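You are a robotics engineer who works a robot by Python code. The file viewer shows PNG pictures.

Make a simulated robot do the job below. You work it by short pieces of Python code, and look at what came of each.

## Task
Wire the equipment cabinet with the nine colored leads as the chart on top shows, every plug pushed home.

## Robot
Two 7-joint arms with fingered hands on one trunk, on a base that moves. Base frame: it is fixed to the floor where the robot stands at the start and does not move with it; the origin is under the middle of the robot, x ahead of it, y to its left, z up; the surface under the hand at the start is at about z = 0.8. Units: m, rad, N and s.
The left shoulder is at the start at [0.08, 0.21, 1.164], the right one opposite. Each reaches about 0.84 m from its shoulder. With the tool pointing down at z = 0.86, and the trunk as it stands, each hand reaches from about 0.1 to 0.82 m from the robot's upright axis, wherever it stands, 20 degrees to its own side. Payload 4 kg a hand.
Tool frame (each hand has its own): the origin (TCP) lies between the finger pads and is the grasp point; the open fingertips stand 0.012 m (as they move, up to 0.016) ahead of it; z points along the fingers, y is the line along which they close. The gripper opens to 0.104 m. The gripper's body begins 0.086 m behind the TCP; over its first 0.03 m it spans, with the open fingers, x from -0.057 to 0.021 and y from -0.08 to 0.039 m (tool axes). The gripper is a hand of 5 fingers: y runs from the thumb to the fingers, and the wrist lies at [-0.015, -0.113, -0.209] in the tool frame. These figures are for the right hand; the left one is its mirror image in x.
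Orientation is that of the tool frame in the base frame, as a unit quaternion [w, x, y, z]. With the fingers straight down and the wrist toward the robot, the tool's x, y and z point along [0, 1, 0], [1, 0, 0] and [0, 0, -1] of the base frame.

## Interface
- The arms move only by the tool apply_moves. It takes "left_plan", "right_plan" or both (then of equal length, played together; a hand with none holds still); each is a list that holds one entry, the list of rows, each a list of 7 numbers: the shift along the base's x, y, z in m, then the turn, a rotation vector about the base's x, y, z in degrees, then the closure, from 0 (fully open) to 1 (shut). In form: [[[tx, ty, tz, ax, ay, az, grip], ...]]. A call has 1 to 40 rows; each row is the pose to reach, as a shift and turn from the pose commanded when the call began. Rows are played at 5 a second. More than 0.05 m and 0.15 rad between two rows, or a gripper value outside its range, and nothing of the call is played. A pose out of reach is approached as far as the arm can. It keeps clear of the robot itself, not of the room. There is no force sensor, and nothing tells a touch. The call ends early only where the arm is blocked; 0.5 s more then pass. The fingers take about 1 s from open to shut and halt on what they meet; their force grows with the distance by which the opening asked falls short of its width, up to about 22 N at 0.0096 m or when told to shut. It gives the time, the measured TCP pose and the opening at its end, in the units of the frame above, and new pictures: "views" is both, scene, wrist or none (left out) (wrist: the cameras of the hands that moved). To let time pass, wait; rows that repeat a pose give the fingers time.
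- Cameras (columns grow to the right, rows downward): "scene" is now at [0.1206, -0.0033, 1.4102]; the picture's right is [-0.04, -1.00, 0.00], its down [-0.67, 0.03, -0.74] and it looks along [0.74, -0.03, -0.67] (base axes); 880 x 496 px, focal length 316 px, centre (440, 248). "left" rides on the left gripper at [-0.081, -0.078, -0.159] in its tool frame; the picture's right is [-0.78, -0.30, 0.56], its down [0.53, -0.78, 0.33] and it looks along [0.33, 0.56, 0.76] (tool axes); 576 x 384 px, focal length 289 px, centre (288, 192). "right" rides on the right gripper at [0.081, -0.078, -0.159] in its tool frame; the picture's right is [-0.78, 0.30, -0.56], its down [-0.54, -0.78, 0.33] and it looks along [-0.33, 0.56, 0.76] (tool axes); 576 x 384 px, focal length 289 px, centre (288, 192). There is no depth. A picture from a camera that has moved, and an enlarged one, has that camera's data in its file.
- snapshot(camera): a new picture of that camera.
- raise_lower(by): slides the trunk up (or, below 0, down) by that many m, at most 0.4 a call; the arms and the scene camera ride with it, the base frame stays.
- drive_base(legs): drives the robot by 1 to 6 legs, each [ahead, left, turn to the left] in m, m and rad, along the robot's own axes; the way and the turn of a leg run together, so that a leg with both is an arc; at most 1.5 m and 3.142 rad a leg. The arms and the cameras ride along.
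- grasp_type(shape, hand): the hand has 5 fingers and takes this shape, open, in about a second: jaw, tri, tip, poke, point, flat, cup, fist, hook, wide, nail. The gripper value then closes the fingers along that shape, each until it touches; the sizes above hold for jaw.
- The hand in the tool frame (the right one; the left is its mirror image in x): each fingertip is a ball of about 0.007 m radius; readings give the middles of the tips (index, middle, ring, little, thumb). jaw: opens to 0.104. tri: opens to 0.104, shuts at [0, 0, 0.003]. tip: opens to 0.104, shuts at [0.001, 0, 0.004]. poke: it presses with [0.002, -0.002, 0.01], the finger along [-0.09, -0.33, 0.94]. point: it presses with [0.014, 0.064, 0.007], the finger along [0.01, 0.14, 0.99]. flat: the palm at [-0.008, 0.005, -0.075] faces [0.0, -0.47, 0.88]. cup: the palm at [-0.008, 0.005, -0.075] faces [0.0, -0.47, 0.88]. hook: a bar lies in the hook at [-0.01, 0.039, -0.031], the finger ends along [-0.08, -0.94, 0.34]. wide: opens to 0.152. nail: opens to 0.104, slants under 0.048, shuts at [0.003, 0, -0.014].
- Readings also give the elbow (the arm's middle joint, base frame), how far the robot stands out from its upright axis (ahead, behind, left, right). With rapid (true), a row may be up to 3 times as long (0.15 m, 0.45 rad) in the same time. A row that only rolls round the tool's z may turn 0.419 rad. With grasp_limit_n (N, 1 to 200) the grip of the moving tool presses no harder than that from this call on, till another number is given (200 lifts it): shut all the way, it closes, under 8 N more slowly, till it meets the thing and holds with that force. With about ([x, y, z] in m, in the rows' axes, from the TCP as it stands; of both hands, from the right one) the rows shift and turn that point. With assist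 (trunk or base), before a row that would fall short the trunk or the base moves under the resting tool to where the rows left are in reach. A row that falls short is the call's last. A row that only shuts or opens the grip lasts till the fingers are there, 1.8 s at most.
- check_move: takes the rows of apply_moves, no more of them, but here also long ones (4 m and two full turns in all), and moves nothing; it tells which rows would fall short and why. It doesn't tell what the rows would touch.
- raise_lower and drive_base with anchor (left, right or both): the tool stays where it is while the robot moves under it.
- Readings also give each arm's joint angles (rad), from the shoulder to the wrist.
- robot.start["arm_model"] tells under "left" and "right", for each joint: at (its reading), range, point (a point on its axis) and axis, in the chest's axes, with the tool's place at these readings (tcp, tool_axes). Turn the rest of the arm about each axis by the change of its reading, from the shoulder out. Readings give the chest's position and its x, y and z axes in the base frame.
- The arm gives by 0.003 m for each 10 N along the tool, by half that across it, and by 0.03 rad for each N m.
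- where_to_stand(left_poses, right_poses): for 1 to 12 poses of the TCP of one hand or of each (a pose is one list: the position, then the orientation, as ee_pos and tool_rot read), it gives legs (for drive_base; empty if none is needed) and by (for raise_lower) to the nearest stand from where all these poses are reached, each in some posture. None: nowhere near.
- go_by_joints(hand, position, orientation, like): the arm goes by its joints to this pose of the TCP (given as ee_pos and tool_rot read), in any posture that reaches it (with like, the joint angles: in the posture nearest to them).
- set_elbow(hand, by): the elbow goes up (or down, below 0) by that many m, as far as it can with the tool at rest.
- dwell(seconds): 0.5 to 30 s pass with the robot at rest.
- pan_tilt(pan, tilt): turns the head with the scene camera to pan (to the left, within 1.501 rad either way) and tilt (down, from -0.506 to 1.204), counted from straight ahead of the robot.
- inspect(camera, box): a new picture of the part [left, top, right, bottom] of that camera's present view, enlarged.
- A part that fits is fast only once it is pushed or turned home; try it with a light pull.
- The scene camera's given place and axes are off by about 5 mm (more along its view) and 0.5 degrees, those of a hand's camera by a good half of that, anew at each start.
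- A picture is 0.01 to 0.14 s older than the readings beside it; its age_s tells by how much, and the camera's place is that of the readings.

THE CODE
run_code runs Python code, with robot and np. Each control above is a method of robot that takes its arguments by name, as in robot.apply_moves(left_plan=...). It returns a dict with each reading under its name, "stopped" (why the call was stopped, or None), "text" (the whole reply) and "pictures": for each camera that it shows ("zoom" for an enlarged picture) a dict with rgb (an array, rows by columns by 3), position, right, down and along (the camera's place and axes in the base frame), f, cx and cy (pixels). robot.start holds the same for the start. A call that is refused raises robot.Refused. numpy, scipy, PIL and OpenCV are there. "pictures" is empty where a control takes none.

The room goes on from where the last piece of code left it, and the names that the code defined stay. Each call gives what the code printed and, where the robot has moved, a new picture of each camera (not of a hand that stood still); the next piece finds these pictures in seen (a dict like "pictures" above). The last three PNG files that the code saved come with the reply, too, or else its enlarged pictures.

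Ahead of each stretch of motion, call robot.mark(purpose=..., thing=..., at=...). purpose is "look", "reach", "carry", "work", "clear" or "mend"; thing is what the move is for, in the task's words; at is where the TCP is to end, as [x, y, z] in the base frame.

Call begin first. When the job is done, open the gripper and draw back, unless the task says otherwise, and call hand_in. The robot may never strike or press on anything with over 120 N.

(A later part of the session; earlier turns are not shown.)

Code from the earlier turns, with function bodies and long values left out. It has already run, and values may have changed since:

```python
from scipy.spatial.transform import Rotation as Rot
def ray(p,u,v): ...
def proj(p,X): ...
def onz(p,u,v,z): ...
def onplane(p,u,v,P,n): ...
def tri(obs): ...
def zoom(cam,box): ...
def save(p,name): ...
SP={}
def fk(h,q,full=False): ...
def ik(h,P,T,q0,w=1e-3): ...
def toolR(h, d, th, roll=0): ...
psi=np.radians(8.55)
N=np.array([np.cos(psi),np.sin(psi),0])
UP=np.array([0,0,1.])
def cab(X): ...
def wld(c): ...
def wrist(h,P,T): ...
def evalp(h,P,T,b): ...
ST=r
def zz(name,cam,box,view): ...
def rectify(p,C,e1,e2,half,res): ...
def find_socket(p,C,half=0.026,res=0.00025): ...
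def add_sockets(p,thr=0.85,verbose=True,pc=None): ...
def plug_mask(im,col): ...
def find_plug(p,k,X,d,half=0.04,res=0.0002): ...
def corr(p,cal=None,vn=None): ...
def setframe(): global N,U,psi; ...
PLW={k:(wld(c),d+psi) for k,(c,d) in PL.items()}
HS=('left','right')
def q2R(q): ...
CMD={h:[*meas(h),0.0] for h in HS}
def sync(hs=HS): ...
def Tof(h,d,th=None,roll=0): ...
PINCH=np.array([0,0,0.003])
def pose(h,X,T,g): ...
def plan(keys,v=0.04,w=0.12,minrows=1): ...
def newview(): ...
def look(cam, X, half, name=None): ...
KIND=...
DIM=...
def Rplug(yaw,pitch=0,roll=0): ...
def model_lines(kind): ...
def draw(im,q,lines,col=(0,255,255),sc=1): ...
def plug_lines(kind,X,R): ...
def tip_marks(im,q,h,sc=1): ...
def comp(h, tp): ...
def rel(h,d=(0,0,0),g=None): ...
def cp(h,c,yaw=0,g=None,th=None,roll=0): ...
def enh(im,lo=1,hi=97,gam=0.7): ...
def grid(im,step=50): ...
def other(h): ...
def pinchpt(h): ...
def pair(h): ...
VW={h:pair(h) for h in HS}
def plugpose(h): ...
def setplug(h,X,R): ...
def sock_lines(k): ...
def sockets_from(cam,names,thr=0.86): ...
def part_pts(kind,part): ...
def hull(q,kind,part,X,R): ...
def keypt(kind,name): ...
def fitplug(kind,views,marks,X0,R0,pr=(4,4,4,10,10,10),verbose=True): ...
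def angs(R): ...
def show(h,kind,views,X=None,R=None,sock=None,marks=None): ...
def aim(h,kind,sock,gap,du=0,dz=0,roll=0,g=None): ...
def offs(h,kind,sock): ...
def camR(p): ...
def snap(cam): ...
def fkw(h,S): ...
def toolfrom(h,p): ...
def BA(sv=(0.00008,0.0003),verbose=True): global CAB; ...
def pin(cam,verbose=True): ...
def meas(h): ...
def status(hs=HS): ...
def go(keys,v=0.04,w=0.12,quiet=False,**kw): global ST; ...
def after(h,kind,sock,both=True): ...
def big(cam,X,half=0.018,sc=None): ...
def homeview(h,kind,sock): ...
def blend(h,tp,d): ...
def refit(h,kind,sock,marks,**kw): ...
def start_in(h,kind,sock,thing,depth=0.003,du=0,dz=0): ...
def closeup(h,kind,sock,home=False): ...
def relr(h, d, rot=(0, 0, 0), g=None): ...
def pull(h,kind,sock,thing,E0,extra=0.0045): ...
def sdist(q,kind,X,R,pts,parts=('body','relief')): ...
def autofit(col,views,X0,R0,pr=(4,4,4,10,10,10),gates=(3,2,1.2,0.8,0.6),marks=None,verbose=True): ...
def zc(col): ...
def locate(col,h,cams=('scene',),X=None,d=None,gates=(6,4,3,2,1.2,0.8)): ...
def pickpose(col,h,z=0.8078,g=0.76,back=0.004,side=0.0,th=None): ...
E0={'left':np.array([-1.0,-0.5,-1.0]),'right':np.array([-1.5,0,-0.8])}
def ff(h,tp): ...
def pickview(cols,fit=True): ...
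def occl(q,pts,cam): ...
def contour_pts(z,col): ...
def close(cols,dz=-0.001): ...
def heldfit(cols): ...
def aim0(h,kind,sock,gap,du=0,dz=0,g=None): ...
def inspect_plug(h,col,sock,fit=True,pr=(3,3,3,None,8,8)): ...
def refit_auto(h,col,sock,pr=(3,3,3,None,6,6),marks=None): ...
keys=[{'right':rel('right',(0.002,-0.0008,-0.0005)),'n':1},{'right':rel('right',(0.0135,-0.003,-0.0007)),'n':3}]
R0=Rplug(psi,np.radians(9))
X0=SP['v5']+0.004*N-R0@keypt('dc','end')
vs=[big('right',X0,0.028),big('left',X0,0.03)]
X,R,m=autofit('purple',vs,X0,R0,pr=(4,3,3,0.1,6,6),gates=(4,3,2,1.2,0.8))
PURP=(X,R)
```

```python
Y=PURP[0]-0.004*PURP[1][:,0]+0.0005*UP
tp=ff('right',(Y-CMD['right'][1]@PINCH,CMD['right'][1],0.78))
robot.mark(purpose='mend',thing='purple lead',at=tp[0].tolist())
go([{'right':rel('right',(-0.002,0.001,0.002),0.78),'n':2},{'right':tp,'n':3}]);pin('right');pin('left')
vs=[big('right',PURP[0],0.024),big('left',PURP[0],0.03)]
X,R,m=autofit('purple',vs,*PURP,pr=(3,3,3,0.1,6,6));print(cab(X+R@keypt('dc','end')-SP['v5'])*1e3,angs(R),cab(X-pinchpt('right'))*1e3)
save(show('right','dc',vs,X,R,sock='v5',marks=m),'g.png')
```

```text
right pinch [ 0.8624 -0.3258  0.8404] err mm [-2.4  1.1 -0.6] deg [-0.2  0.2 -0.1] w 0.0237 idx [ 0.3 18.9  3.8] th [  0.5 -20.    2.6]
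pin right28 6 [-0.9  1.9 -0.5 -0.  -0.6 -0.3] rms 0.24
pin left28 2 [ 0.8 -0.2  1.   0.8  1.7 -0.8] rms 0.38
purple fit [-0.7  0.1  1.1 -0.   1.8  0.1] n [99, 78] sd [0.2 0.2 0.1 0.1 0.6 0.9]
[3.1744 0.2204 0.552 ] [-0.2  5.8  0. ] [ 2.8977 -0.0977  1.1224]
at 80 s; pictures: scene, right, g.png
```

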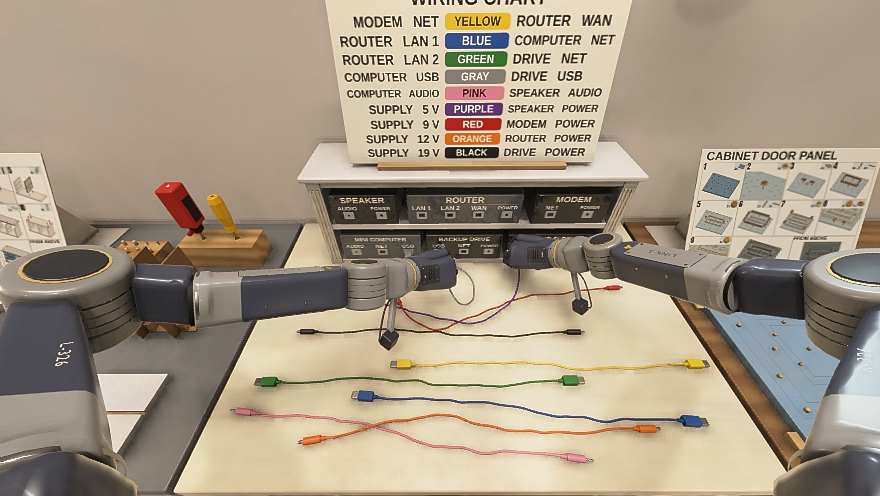

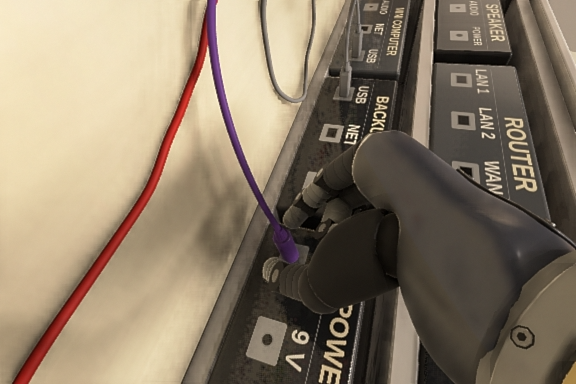

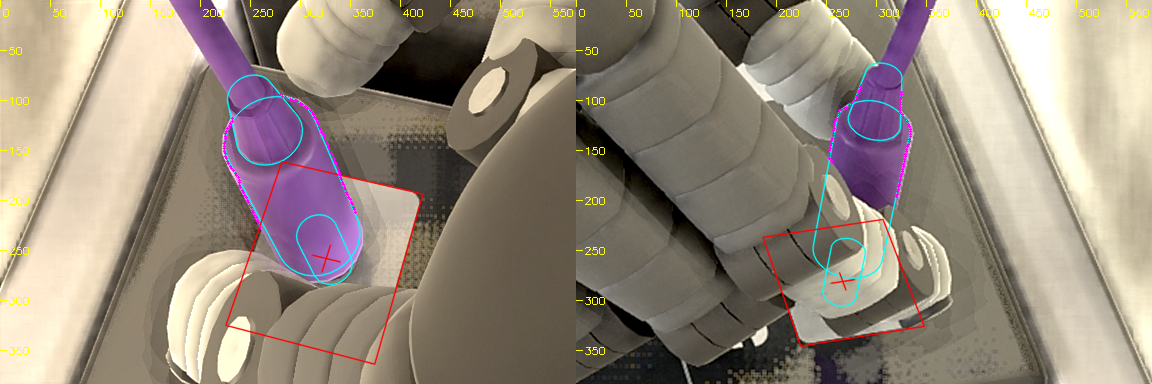

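```python
def about(h,C,rot,d=(0,0,0),g=None):
    # turn the hand about the real point C (deg, cabinet axes) and shift it
    Rr=Rot.from_rotvec(wld(np.radians(rot))).as_matrix();c=C-(meas(h)[0]-CMD[h][0])
    return (c+Rr@(CMD[h][0]-c)+wld(np.array(d,float)),Rr@CMD[h][1],g)
robot.mark(purpose='mend',thing='purple lead',at=CMD['right'][0].tolist())
go([{'right':rel('right',(0,0,0.0012),0.82)},{'right':rel('right',(0,0,0.0012),1.0)}],grasp_limit_n=200,quiet=True)
setplug('right',X,R);closeup('right','dc','v5');m=refit_auto('right','purple','v5');save(show('right','dc',VW['right'],sock='v5',marks=m),'g.png')
```

```text
right pinch [ 0.8629 -0.3281  0.841 ] err mm [-2.  -1.2 -1.3] deg [-0.3  0.3 -0.3] w 0.0082 idx [2.5 9.1 2.4] th [  0.1 -11.4   2.7]
right end-socket mm [ 4.5 -2.   0. ] angles [-0.4  5.8 -0. ]
purple fit [-1.4  3.1  1.6 -0.   1.1  0.7] n [72, 63] sd [0.2 0.1 0.2 0.1 0.7 0.7]
right end-socket mm [3.  1.4 1. ] angles [ 0.3  4.7 -0.1]
in hand [2.9 1.1 0.9]
at 83 s; pictures: scene, right, g.png
```

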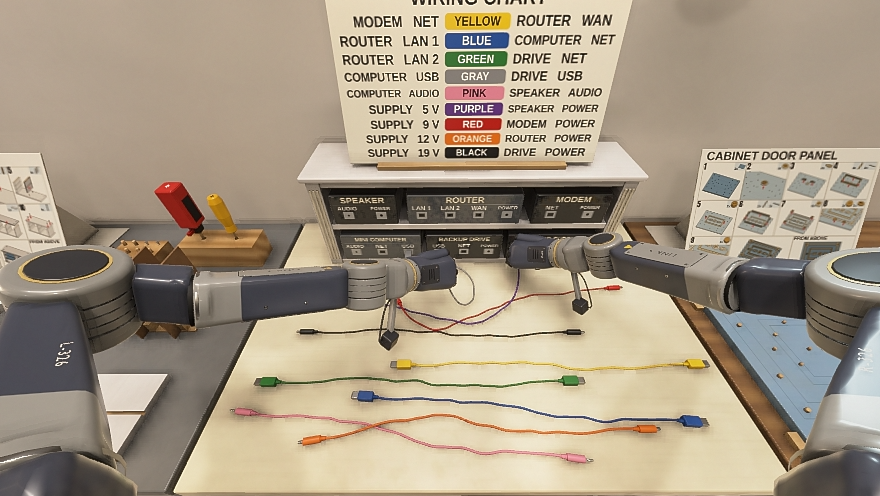

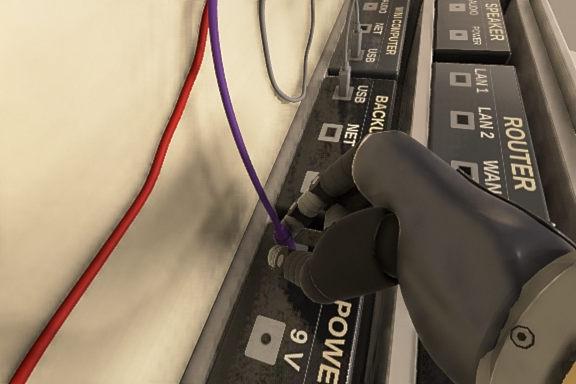

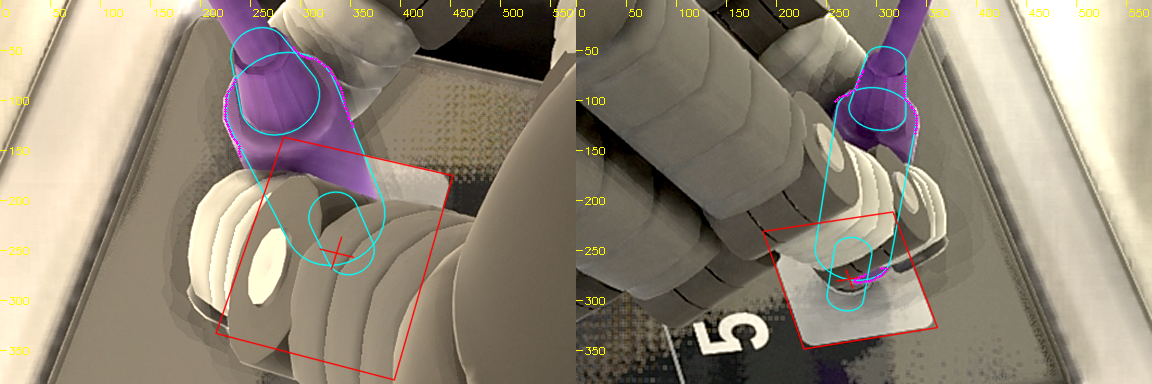

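```python
keys=[{'right':relr('right',(0.002,-0.0018,0.001),(0,4,0)),'n':2},{'right':relr('right',(0.014,-0.0048,0.001),(0,4,0)),'n':3}]
robot.mark(purpose='work',thing='purple lead',at=keys[-1]['right'][0].tolist())
go(keys,quiet=True);closeup('right','dc','v5',home=True);refit_auto('right','purple','v5');print(ST['clock'])
```

```text
right pinch [ 0.8699 -0.329   0.8418] err mm [-8.9  2.6 -1.6] deg [0.  0.6 0.3] w 0.0091 idx [ 2.4 10.3  2.8] th [  1.8 -10.4   1.9]
right end-socket mm [10.2  0.8 -0.1] angles [0.9 0.4 0.2]
purple fit [-1.9  0.1 -0.1 -0.  -2.4 -1. ] n [69, 49] sd [0.2 0.3 0.2 0.1 0.9 1.5]
right end-socket mm [8.2 0.4 0.8] angles [-0.1  2.8  0.3]
in hand [1.  1.2 0.6]
84.2
at 84 s; pictures: scene, right, g.png
```

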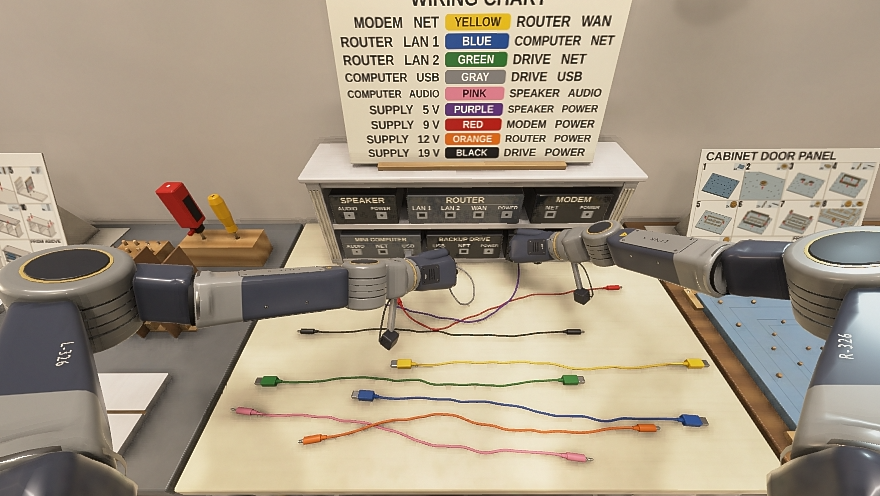

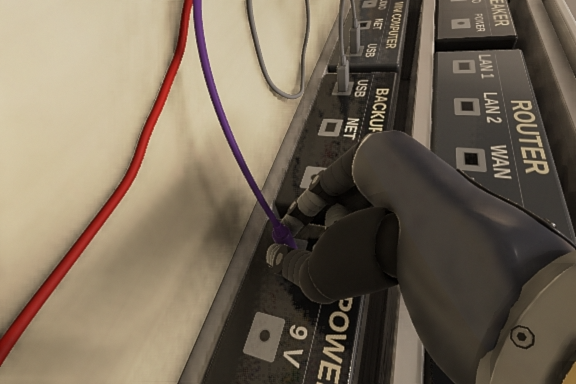

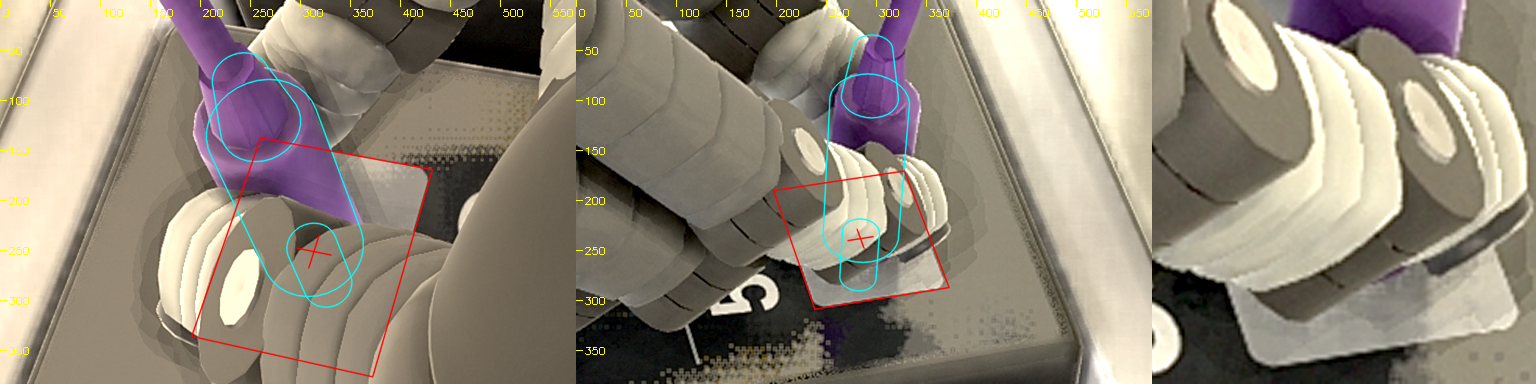

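```python
keys=[{'right':rel('right',(0.002,-0.0008,0.0013)),'n':2}]
robot.mark(purpose='work',thing='purple lead',at=keys[-1]['right'][0].tolist())
go(keys,quiet=True);closeup('right','dc','v5',home=True);refit_auto('right','purple','v5')
pull('right','dc','v5','purple lead',E0['right']);refit_auto('right','purple','v5');print(ST['clock'])
```

```text
right pinch [ 0.8705 -0.3291  0.8429] err mm [-10.3   3.4  -1.8] deg [0.1 0.7 0.4] w 0.0091 idx [ 2.4 10.3  2.8] th [  1.8 -10.4   1.9]
right end-socket mm [8.8 0.4 1.8] angles [-0.   2.7  0.3]
purple fit [-0.5 -0.2 -0.  -0.   1.7  0.2] n [66, 55] sd [0.2 0.3 0.2 0.1 0.9 1.6]
right end-socket mm [8.4 0.3 1. ] angles [0.2 0.9 0.3]
in hand [0.5 1.  0.6]
right pinch [ 0.8677 -0.3292  0.8436] err mm [-0.4 -1.3 -1.1] deg [-0.2  0.1 -0.1] w 0.0077 idx [3.  9.6 3.8] th [  1.8 -10.3   2.1]
right end-socket mm [5.6 0.  2. ] angles [-0.4  1.6  0. ]
purple fit [ 2.4  1.   0.3 -0.   2.1  3.2] n [54, 62] sd [0.2 0.1 0.2 0.1 0.8 0.8]
right end-socket mm [8.  2.3 1.5] angles [ 2.8 -0.5  0. ]
in hand [2.9 2.1 0.9]
86.0
at 86 s; pictures: scene, g.png
```

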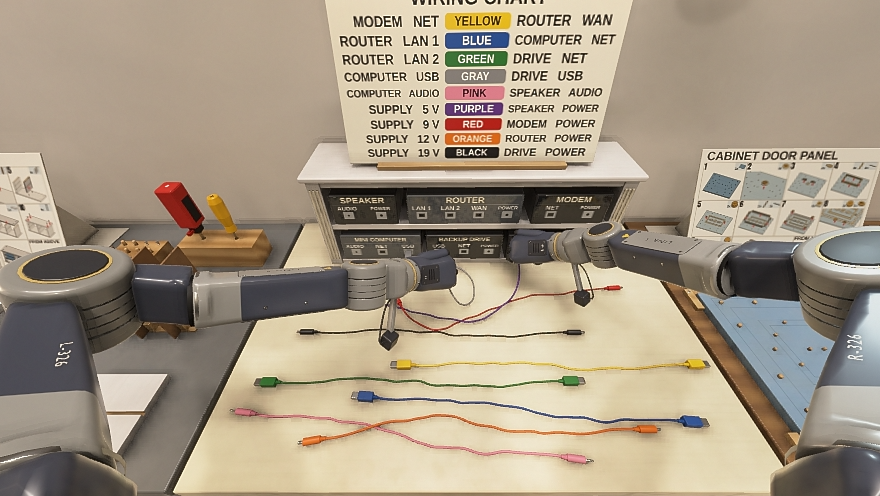

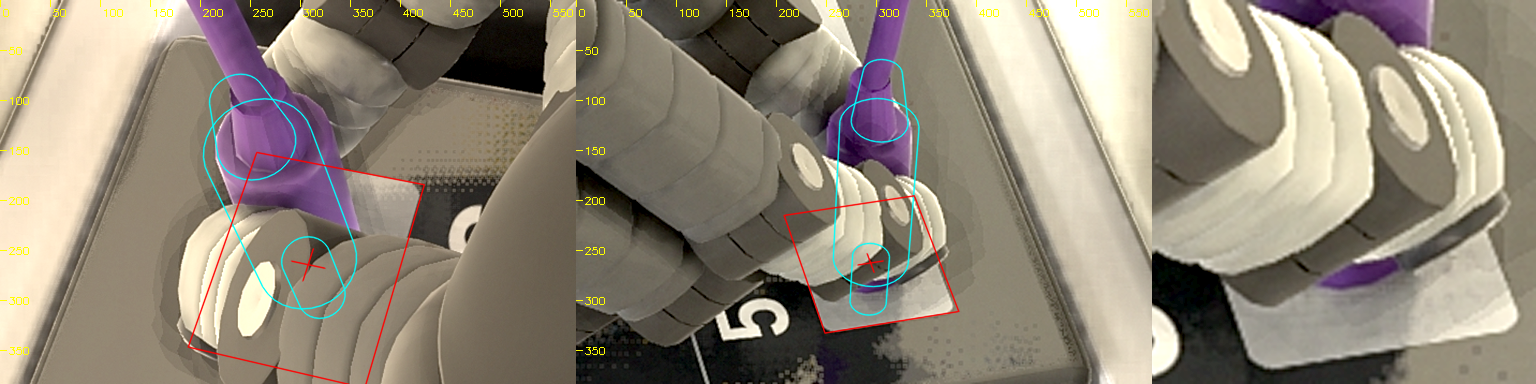

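```python
_pm0=plug_mask
def plug_mask(im,col):
    if col=='black':
        f=im.astype(int);return (f.max(2)<125)&((f[...,0]-f[...,2])<22)
    return _pm0(im,col)
pin('scene')
a=locate('black','left');b=locate('black','right')
save(np.vstack([np.hstack([a,b]),np.hstack([enh(big('scene',wld([0.72,-0.2,0.8]),0.13)['rgb']),enh(big('left',wld([0.72,-0.2,0.8]),0.1)['rgb'])])]),'g.png')
```

```text
pin scene32 12 [ 0.1 -0.   0.3 -0.   0.3  0.4] rms 0.16
black left [0.6761 0.1527 0.8057] yaw 88.4 [126]
black right [ 0.6731 -0.4203  0.8056] yaw -90.0 [210]
at 86 s; pictures: g.png
```

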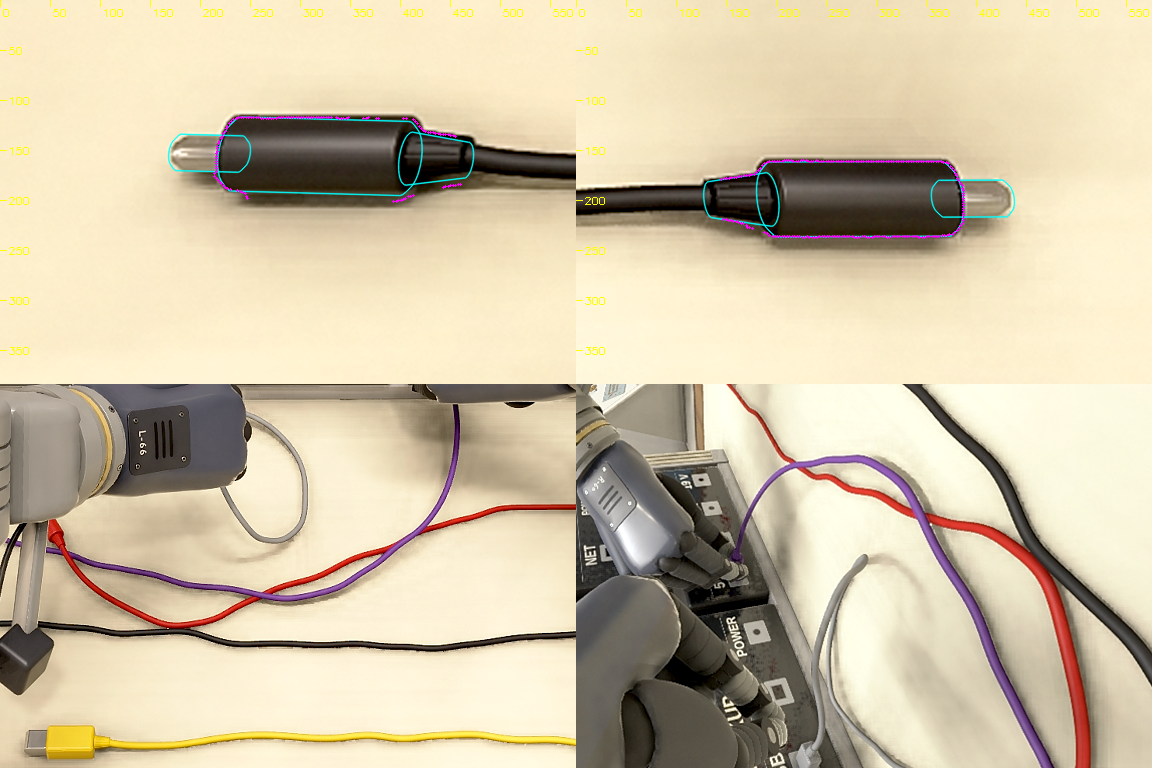

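```python
E0={'left':np.array([-1.0,-0.7,-0.9]),'right':np.array([-2.0,-0.3,-0.8])}
robot.mark(purpose='clear',thing='purple lead',at=rel('right',(-0.02,0,0.035))[0].tolist())
go([{'right':rel('right',(0.0015,0,0),0.74)}],quiet=True)
pr=ff('right',pickpose('black','right',z=0.8068));pl=ff('left',pickpose('black','left',z=0.8068))
keys=[{'right':rel('right',(-0.018,0,0.03),0.74),'left':cp('left',(0.765,-0.09,0.89),12,0.9),'n':2},
{'right':cp('right',(0.76,-0.375,0.885),-45,0.76),'left':cp('left',(0.72,0.03,0.885),50,0.78)},
{'right':blend('right',pr,(0,0.004,0.03)),'left':blend('left',pl,(0,-0.004,0.03))},{'right':pr,'left':pl,'n':3}]
robot.mark(purpose='reach',thing='black lead',at=pl[0].tolist())
go(keys,grasp_limit_n=4);pickview({'left':'black','right':'black'})
pin('scene');Xs=SP['v5']-0.014*N;vs=[big('scene',Xs,0.025),big('right',Xs,0.025)]
save(show('left','dc',vs,Xs,Rplug(psi),sock='v5'),'g2.png')
```

```text
left pinch [0.6756 0.1486 0.8078] err mm [-1.4 -0.8  0.1] deg [-0.   0.1  0. ] w 0.0238 idx [ 0.9 19.6  4.6] th [  1.3 -20.8   3.7]
right pinch [ 0.672  -0.4151  0.8079] err mm [-3.   1.   0.3] deg [ 0.3  0.  -0. ] w 0.0255 idx [-0.4 21.   4.2] th [  0.4 -19.2   2.4]
left pinch-plug (along, left, up) mm [-4.1  0.4  2.1]
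right pinch-plug (along, left, up) mm [-5.3 -1.   2.3]
pin scene34 15 [ 0.2 -0.1  0.3 -0.1  0.1  0.3] rms 0.18
at 92 s; pictures: scene, right, left, g.png, g2.png
```

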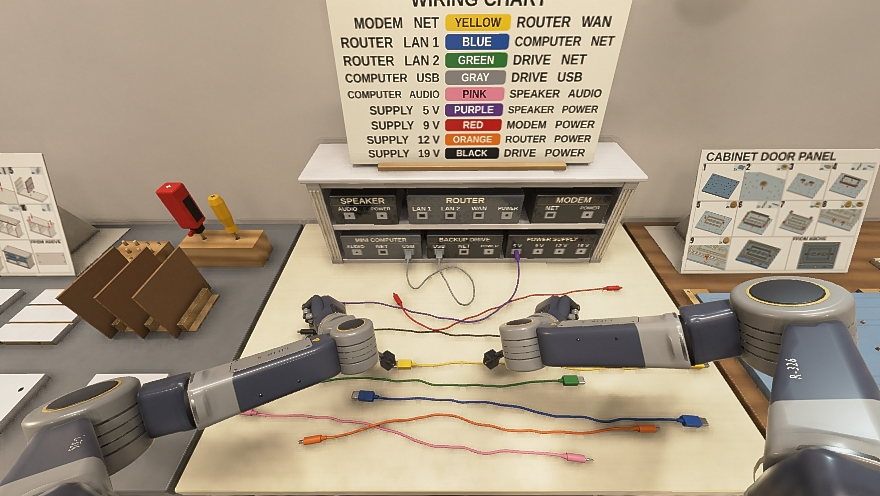

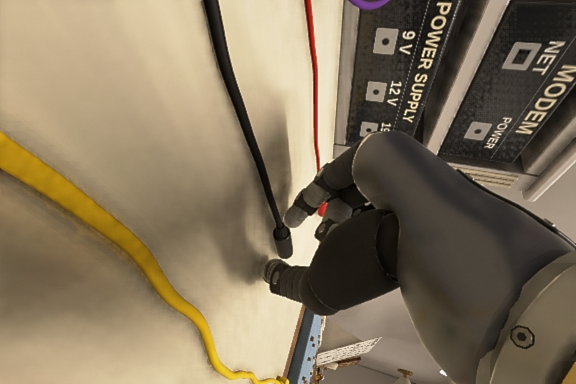

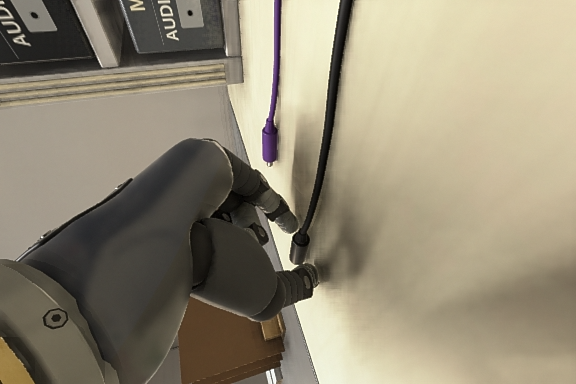

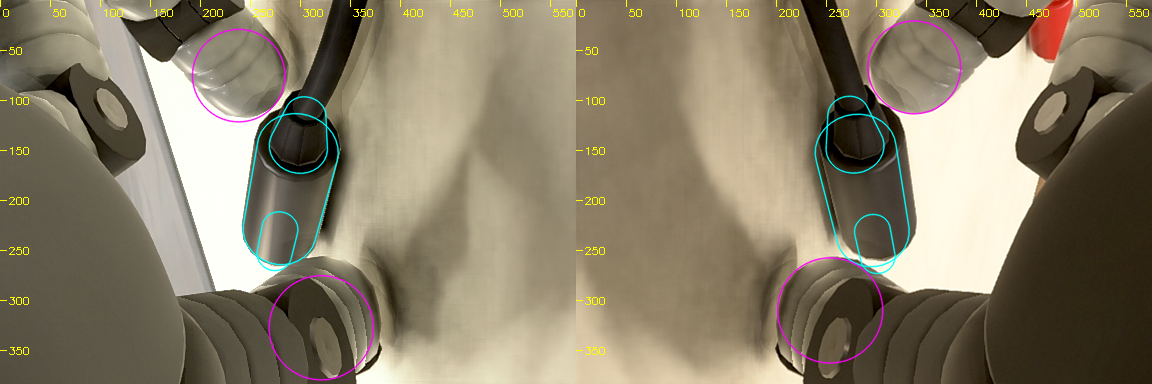

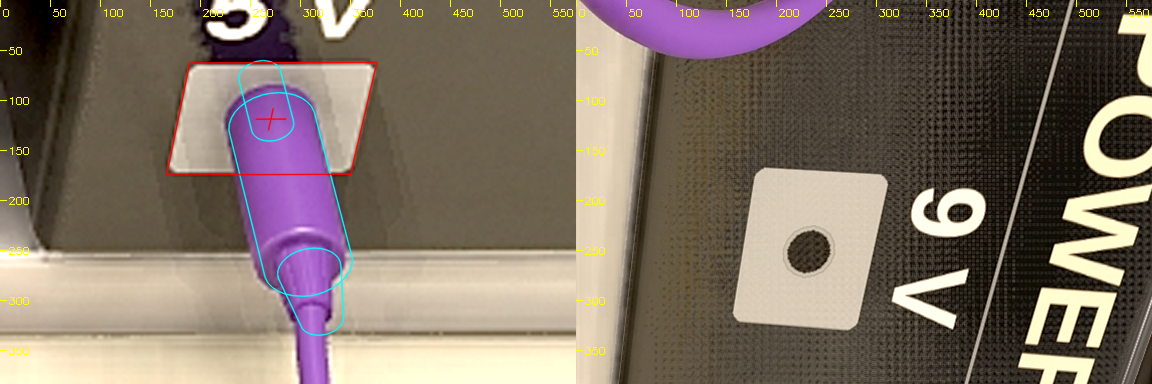

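```python
robot.mark(purpose='reach',thing='black lead',at=CMD['left'][0].tolist())
go([{h:rel(h,(0,0,0),1.0) for h in HS}],grasp_limit_n=4)
A={h:big(h,pinchpt(h),0.02) for h in HS};F1={h:np.array(ST[h+'_fingertips']) for h in HS}
go([dict({h:rel(h,(0,0,-0.006)) for h in HS},n=2)])
B={h:big(h,pinchpt(h),0.02) for h in HS}
def ov(z,h):
    X,d=PLW['black',h];R=Rplug(d);Xp=toolfrom(h,z);Xp=Xp[0]+Xp[1]@PINCH
    return show(h,'dc',[z],Xp+R@np.array([0.0045,0,0]),R)
save(np.vstack([np.hstack([ov(D_[h],h) for h in HS]) for D_ in(A,B)]),'g.png');print(ST['clock'])
```

```text
left pinch [0.6759 0.1483 0.8099] err mm [-1.1 -1.1  2.2] deg [ 0.2 -0.2 -0.2] w 0.0081 idx [-0.2 14.   5.9] th [ -1.  -12.6   2.5]
right pinch [ 0.6726 -0.4151  0.8084] err mm [-2.5  1.   0.8] deg [ 0.3 -0.1 -0. ] w 0.0096 idx [-0.2 14.   5.6] th [  0.7 -14.1   3.1]
left pinch [0.6768 0.1482 0.8082] err mm [-0.2 -1.2  6.4] deg [ 0.4 -0.8  0.1] w 0.0022 idx [-0.4 11.1  4.5] th [ -0.5 -11.5   3.6]
right pinch [ 0.6717 -0.4154  0.8078] err mm [-3.4  0.6  6.1] deg [-0.1 -0.6 -0.1] w 0.0038 idx [ 1.3 11.5  5.4] th [  0.2 -10.8   3.3]
93.3
at 93 s; pictures: scene, right, left, g.png
```

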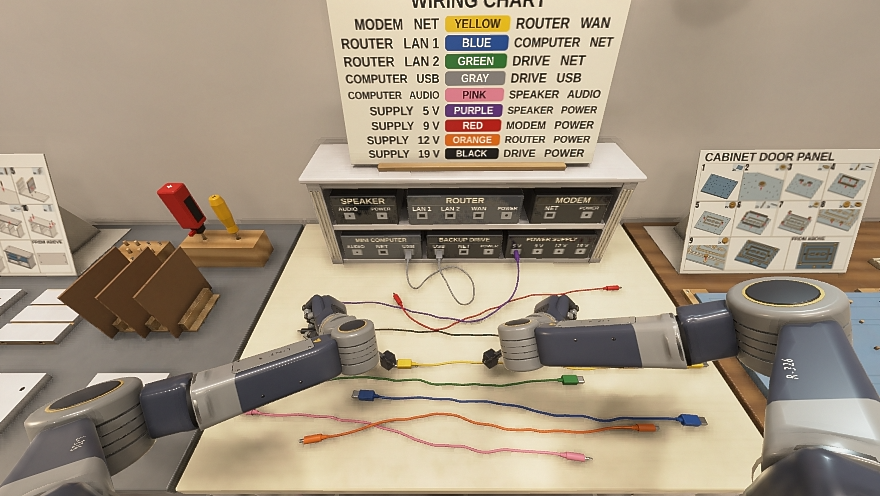

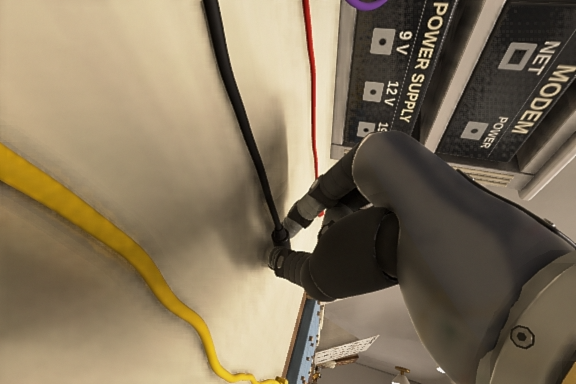

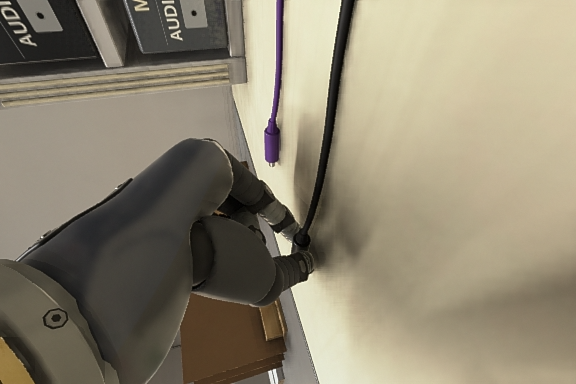

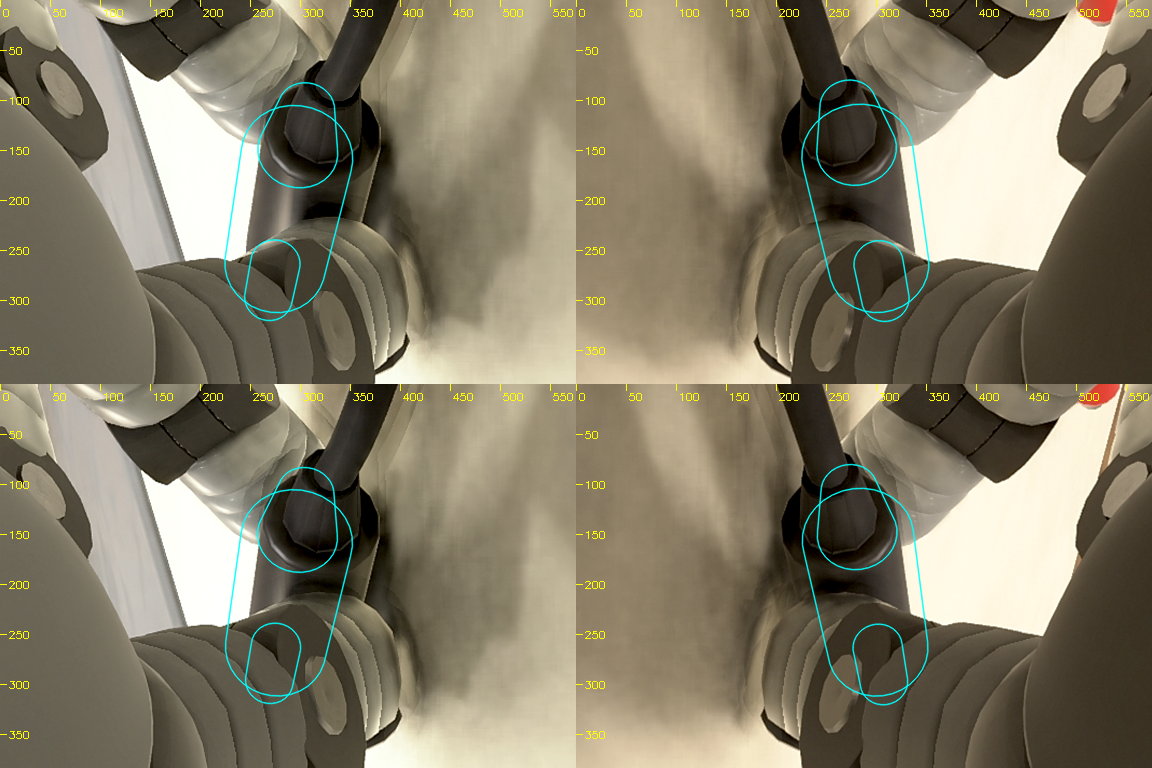

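```python
for h in HS:
    R=Rplug(PLW['black',h][1]);setplug(h,pinchpt(h)+R@np.array([0.003,0.0,-0.0025]),R)
tl=aim0('left','dc','dr_pow',0.006);tr=aim0('right','dc','v19',0.006)
keys=[{'left':rel('left',(0,-0.003,0.028)),'right':rel('right',(0,0.0,0.028)),'n':3},
{'left':cp('left',(0.715,-0.04,0.895),52),'right':cp('right',(0.715,-0.47,0.89),-52)},
{'left':cp('left',(0.78,-0.21,0.878),14),'right':cp('right',(0.78,-0.495,0.875),-14)},
{'left':blend('left',tl,(-0.012,0.001,0.002)),'right':blend('right',tr,(-0.012,0,0.002))},{'left':tl,'right':tr,'n':1.5}]
robot.mark(purpose='carry',thing='black lead',at=tl[0].tolist())
go(keys,v=0.045,quiet=True)
def views2(cols,socks,fit=True,home=False,pr=(3,3,3,None,8,8)):
    for h in HS: pin(h,False)
    rows=[]
    for h,col in cols.items():
        kind=KIND[col];sock=socks[h];status([h]);X,R=plugpose(h)
        VW[h]=[big(h,X,0.02),big(other(h),X+0.003*N,0.028)];m=None
        if fit: m=refit_auto(h,col,sock,pr=pr)
        else: offs(h,kind,sock)
        X,R=plugpose(h);z=big(other(h),(X+0.019*N+SP[sock])/2 if not home else SP[sock]-0.003*N,0.014);VZ[h]=z
        if home: X,R=SP[sock]-DIM[kind]['L']/2*N,Rplug(psi)
        rows.append(np.hstack([show(h,kind,VW[h],X,R,sock=sock,marks=m)[:,96:1056],grid(enh(z['rgb']))[:,96:480]]))
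    save(np.vstack(rows),'g.png');print('clock',ST['clock'])
VZ={}
SK={'left':'dr_pow','right':'v19'};CO={'left':'black','right':'black'}
views2(CO,SK,fit=False)
```

```text
left pinch [ 0.8539 -0.2582  0.8452] err mm [-0.8 -0.8 -1.1] deg [0.2 0.1 0.1] w 0.0036 idx [ 0.1 10.1  4.4] th [ -0.6 -11.5   3.4]
left end-socket mm [-5.8 -0.  -0.3] angles [ 0.1 -0.1  0.2]
right pinch [ 0.8528 -0.4945  0.8449] err mm [-2.9 -1.3 -1.3] deg [-0.   0.1 -0.2] w 0.0045 idx [ 1.4 10.7  5.7] th [  0.2 -12.2   2.6]
right end-socket mm [-6.9 -1.1 -0.5] angles [-0.2 -0.1 -0. ]
clock 98.1
at 98 s; pictures: scene, right, left, g.png
```

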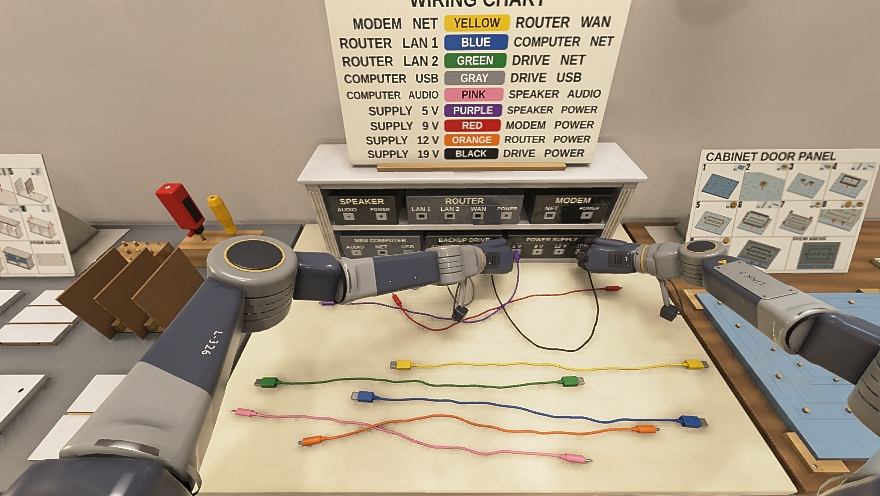

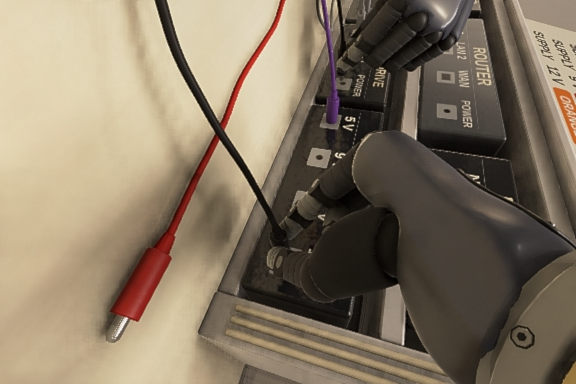

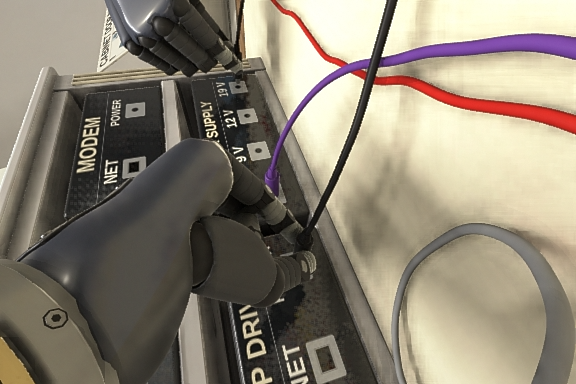

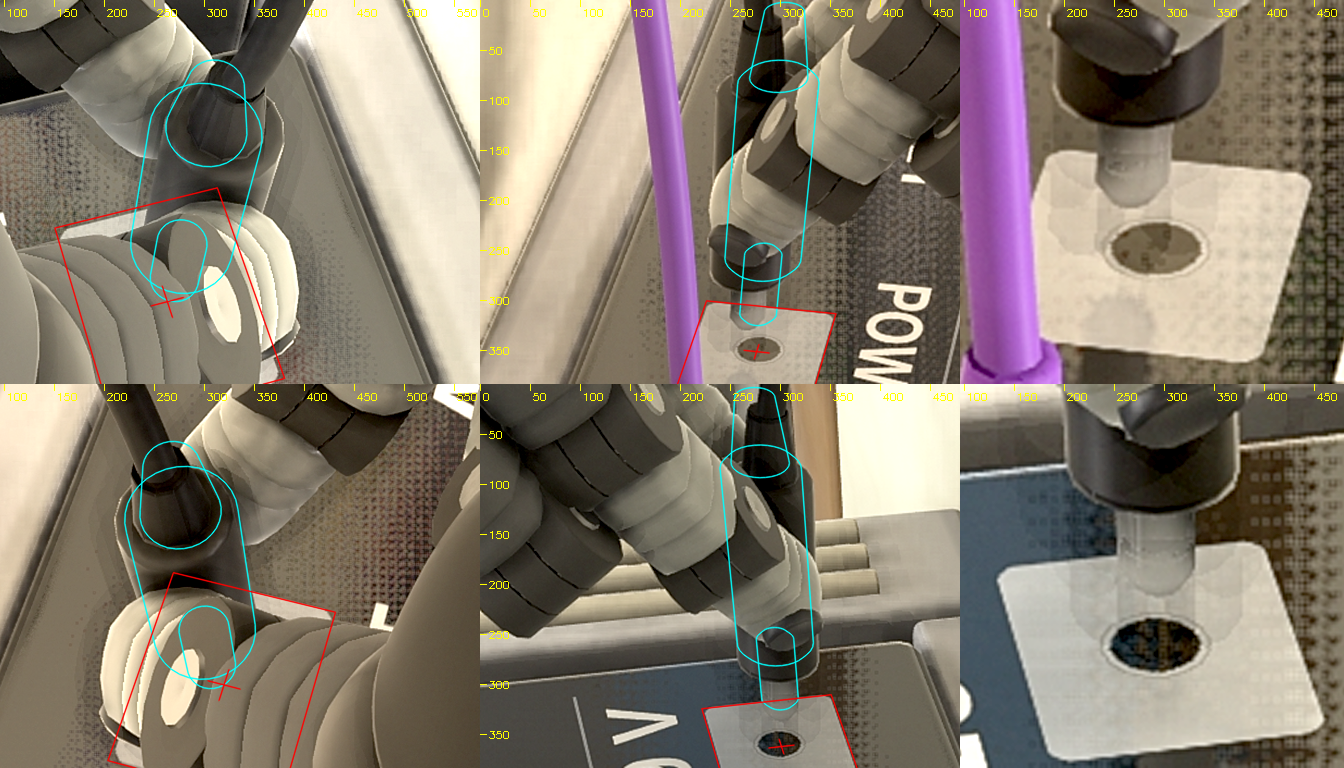

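```python
_pp0=part_pts
def part_pts(kind,part):
    D=DIM[kind]
    if 'h' in D or part=='relief': return _pp0(kind,part)
    L=D['L']/2;a=np.linspace(0,2*np.pi,32,endpoint=False);ring=lambda x,r: np.c_[np.full(32,x),r*np.cos(a),r*np.sin(a)]
    if part=='body': r=D['w']/2;return np.vstack([ring(-L,r-0.0005),ring(-L+0.0005,r),ring(L-0.0002,r),ring(L,r-0.0002)])
    r=D['tw']/2;e=L+D['tl'];return np.vstack([ring(L-0.002,r),ring(e-0.0015,r),ring(e,r*0.55)])
def refit3(h,col,sock,marks,pr=(4,4,4,None,8,8)):
    kind=KIND[col];pr=list(pr);pr[3]=5 if 'h' in DIM[kind] else 0.1;vs=VW[h]+[VZ[h]]
    X,R=fitplug(kind,vs,marks,*plugpose(h),pr=pr);setplug(h,X,R);offs(h,kind,sock);print('in hand',(cab(X-pinchpt(h))*1e3).round(1))
    im=show(h,kind,vs,sock=sock,marks=marks);return np.hstack([im[:,96:1056],im[:,1248:1632]])
a=refit3('left','black','dr_pow',[{'body':[(379,130),(374,180),(248,195),(261,130)],'rear':(336,85)},{'body':[(236,100),(234,170),(272,291)]},{'body':[(193,70),(358,70),(274,128)],'tip':[(233,160),(307,160)]}])
b=refit3('right','black','v19',[{'body':[(212,141),(223,201),(339,186),(328,121)],'rear':(251,86)},{'body':[(331,101),(299,298)]},{'body':[(203,76),(376,71),(291,129)],'tip':[(253,161),(330,161)]}])
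save(np.vstack([a,b]),'g.png')
```

```text
fit [ 1.29 -0.38 -2.11  0.   -1.74 -0.58] rms 0.98 sd [0.39 0.41 0.14 0.1  0.5  1.51]
left end-socket mm [-4.5 -0.7 -1.7] angles [-0.4  1.7  0.2]
in hand [ 4.3 -0.4 -4.6]
fit [ 1.92  0.44 -0.72 -0.   -2.47  0.48] rms 1.08 sd [0.41 0.42 0.14 0.1  0.49 1.61]
right end-socket mm [-5.  -0.5 -0.3] angles [ 0.2  2.4 -0. ]
in hand [ 4.9  0.4 -3.2]
at 98 s; pictures: g.png
```

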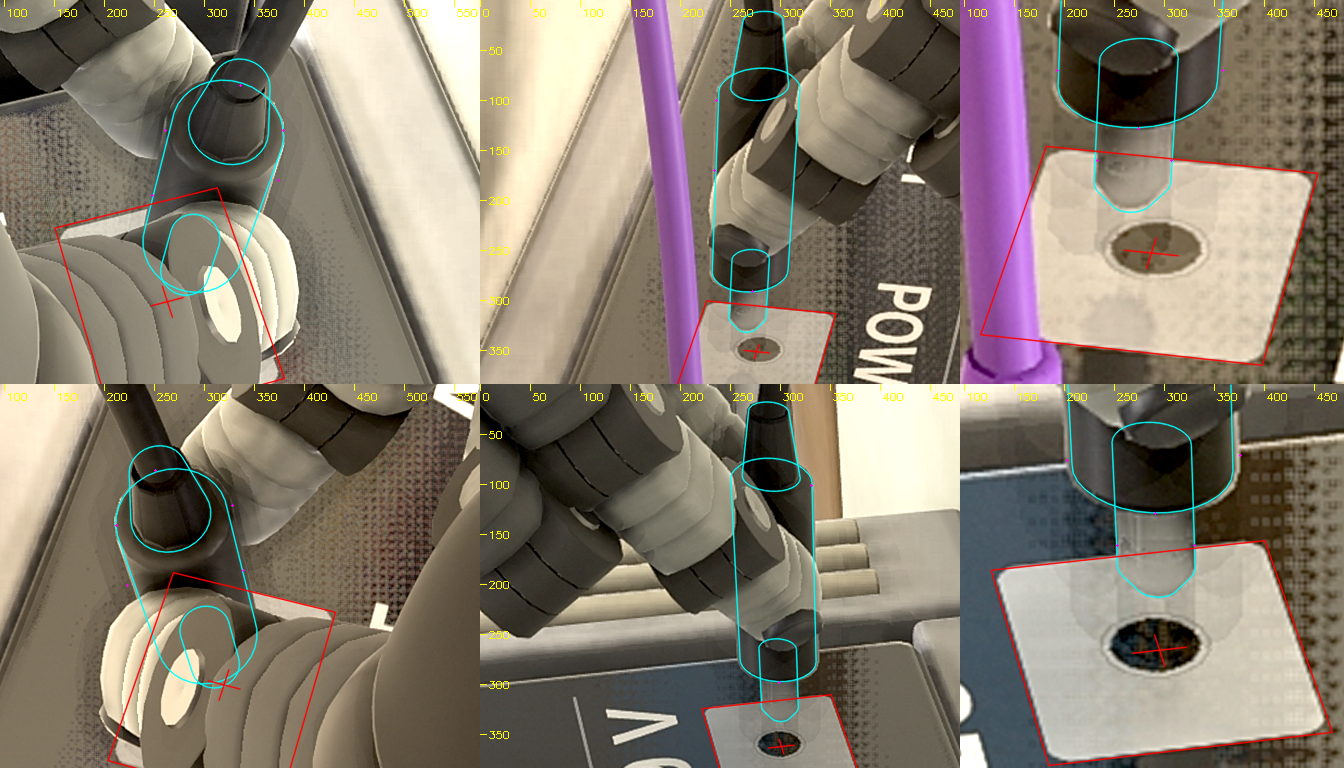

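```python
DIM['dc']['w']=0.0116
SG={'left':1,'right':-1}
def start2(cols,socks,thing,depth=0.0075,lim=6,dz=0.0006,lat=0.0012,n2=2):
    for h in cols: E0[h]=cab(meas(h)[0]-CMD[h][0])*1e3
    keys=[dict({h:aim(h,KIND[c],socks[h],0.002,0,dz) for h,c in cols.items()},n=2),dict({h:aim(h,KIND[c],socks[h],-0.0015,SG[h]*lat*0.15,dz) for h,c in cols.items()},n=1),dict({h:aim(h,KIND[c],socks[h],-depth,SG[h]*lat,dz) for h,c in cols.items()},n=n2)]
    robot.mark(purpose='work',thing=thing,at=keys[-1][list(cols)[0]][0].tolist())
    go(keys,quiet=True,grasp_limit_n=lim)
start2(CO,SK,'black lead');views2(CO,SK,fit=False)
```

```text
left pinch [ 0.8651 -0.2576  0.8493] err mm [-1.7 -1.9 -0.1] deg [ 0.  -0.   0.3] w 0.0001 idx [-1.9  1.3  2.5] th [ 0.3 -8.2  3.6]
left end-socket mm [6.6 0.1 1.7] angles [ 0.1  0.1 -0.1]
right pinch [ 0.8663 -0.4946  0.8477] err mm [-2.  -0.7 -0.5] deg [-0. -0.  0.] w 0.0 idx [1.3 4.1 5. ] th [ 0.2 -5.3  2.9]
right end-socket mm [ 8.4 -0.5  1.4] angles [ 0.3  0.1 -0. ]
clock 100.3
at 103 s; pictures: scene, right, left, g.png
```

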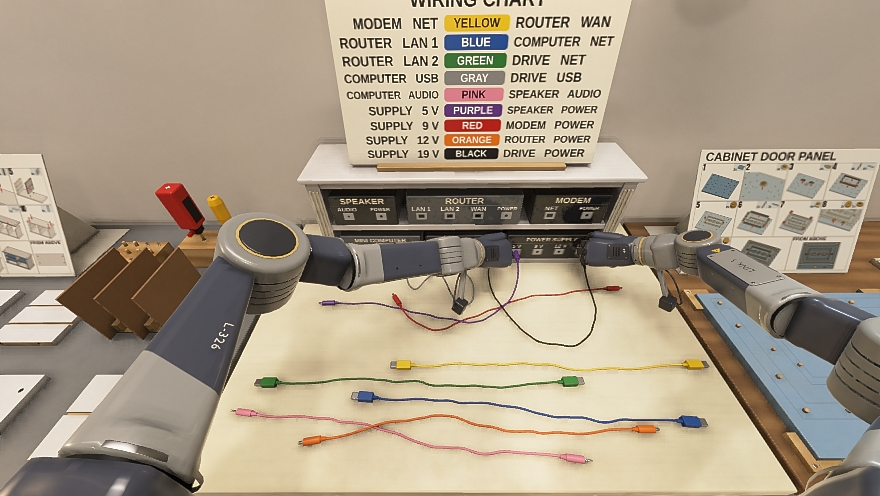

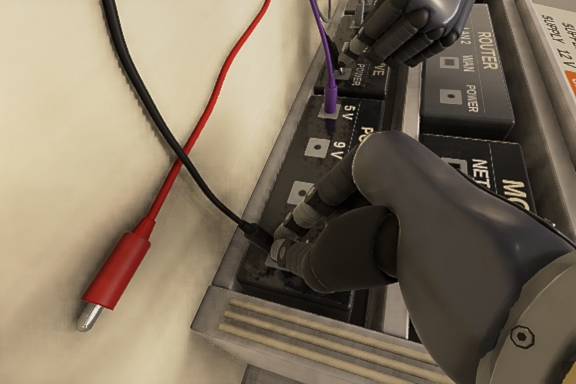

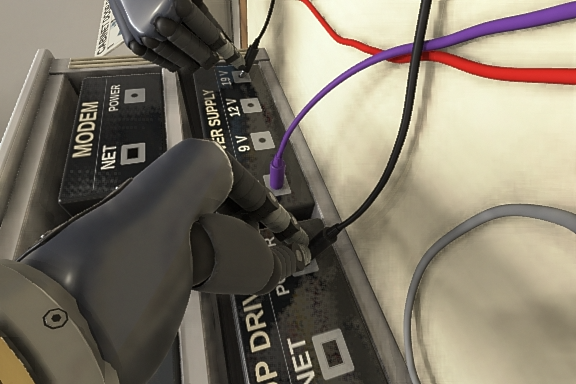

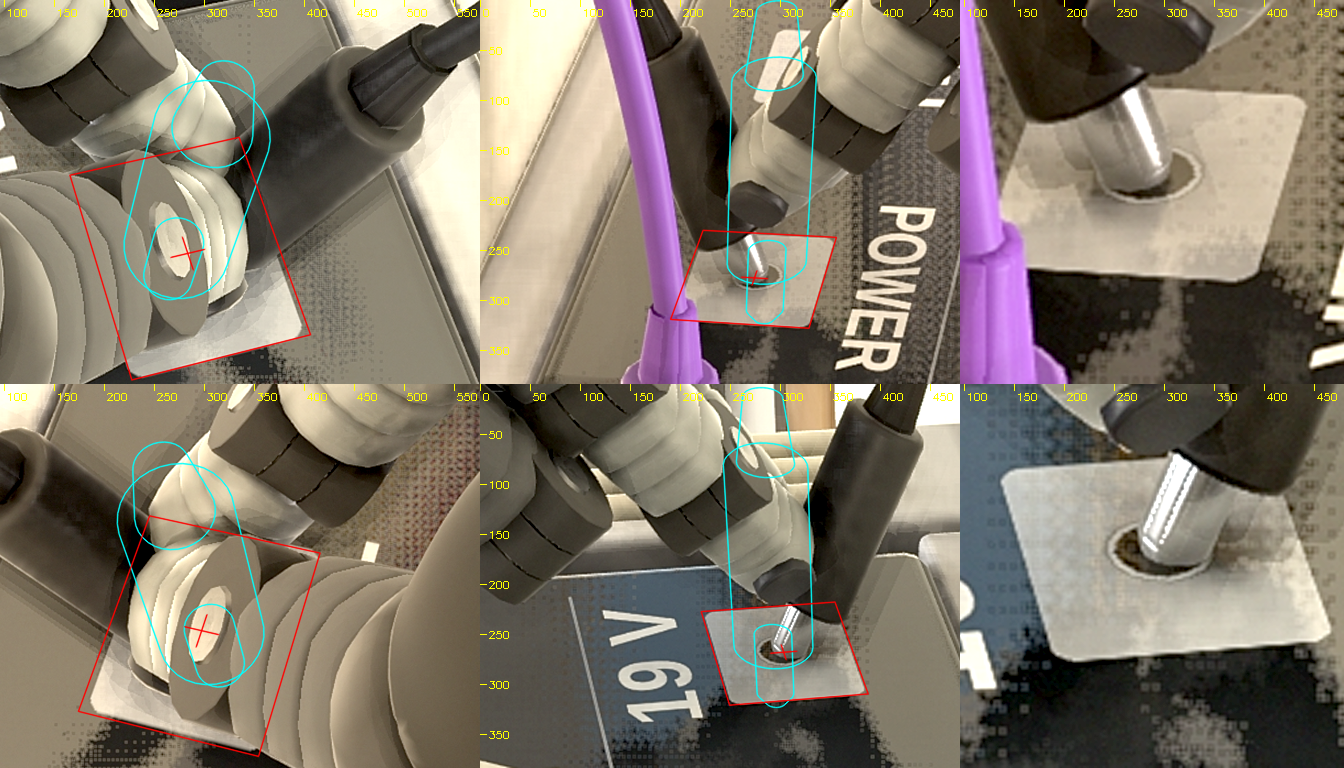

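```python
PR={}
rows=[]
for h in HS:
    R0=Rplug(psi,np.radians(22));X0=SP[SK[h]]+0.001*N-R0@keypt('dc','end');PR[h]=(X0,R0)
    VW[h]=[big(h,X0,0.028),big(other(h),X0,0.03)]
    rows.append(show(h,'dc',VW[h],X0,R0,sock=SK[h]))
save(np.vstack(rows),'g.png')
```

```text
at 103 s; pictures: g.png
```

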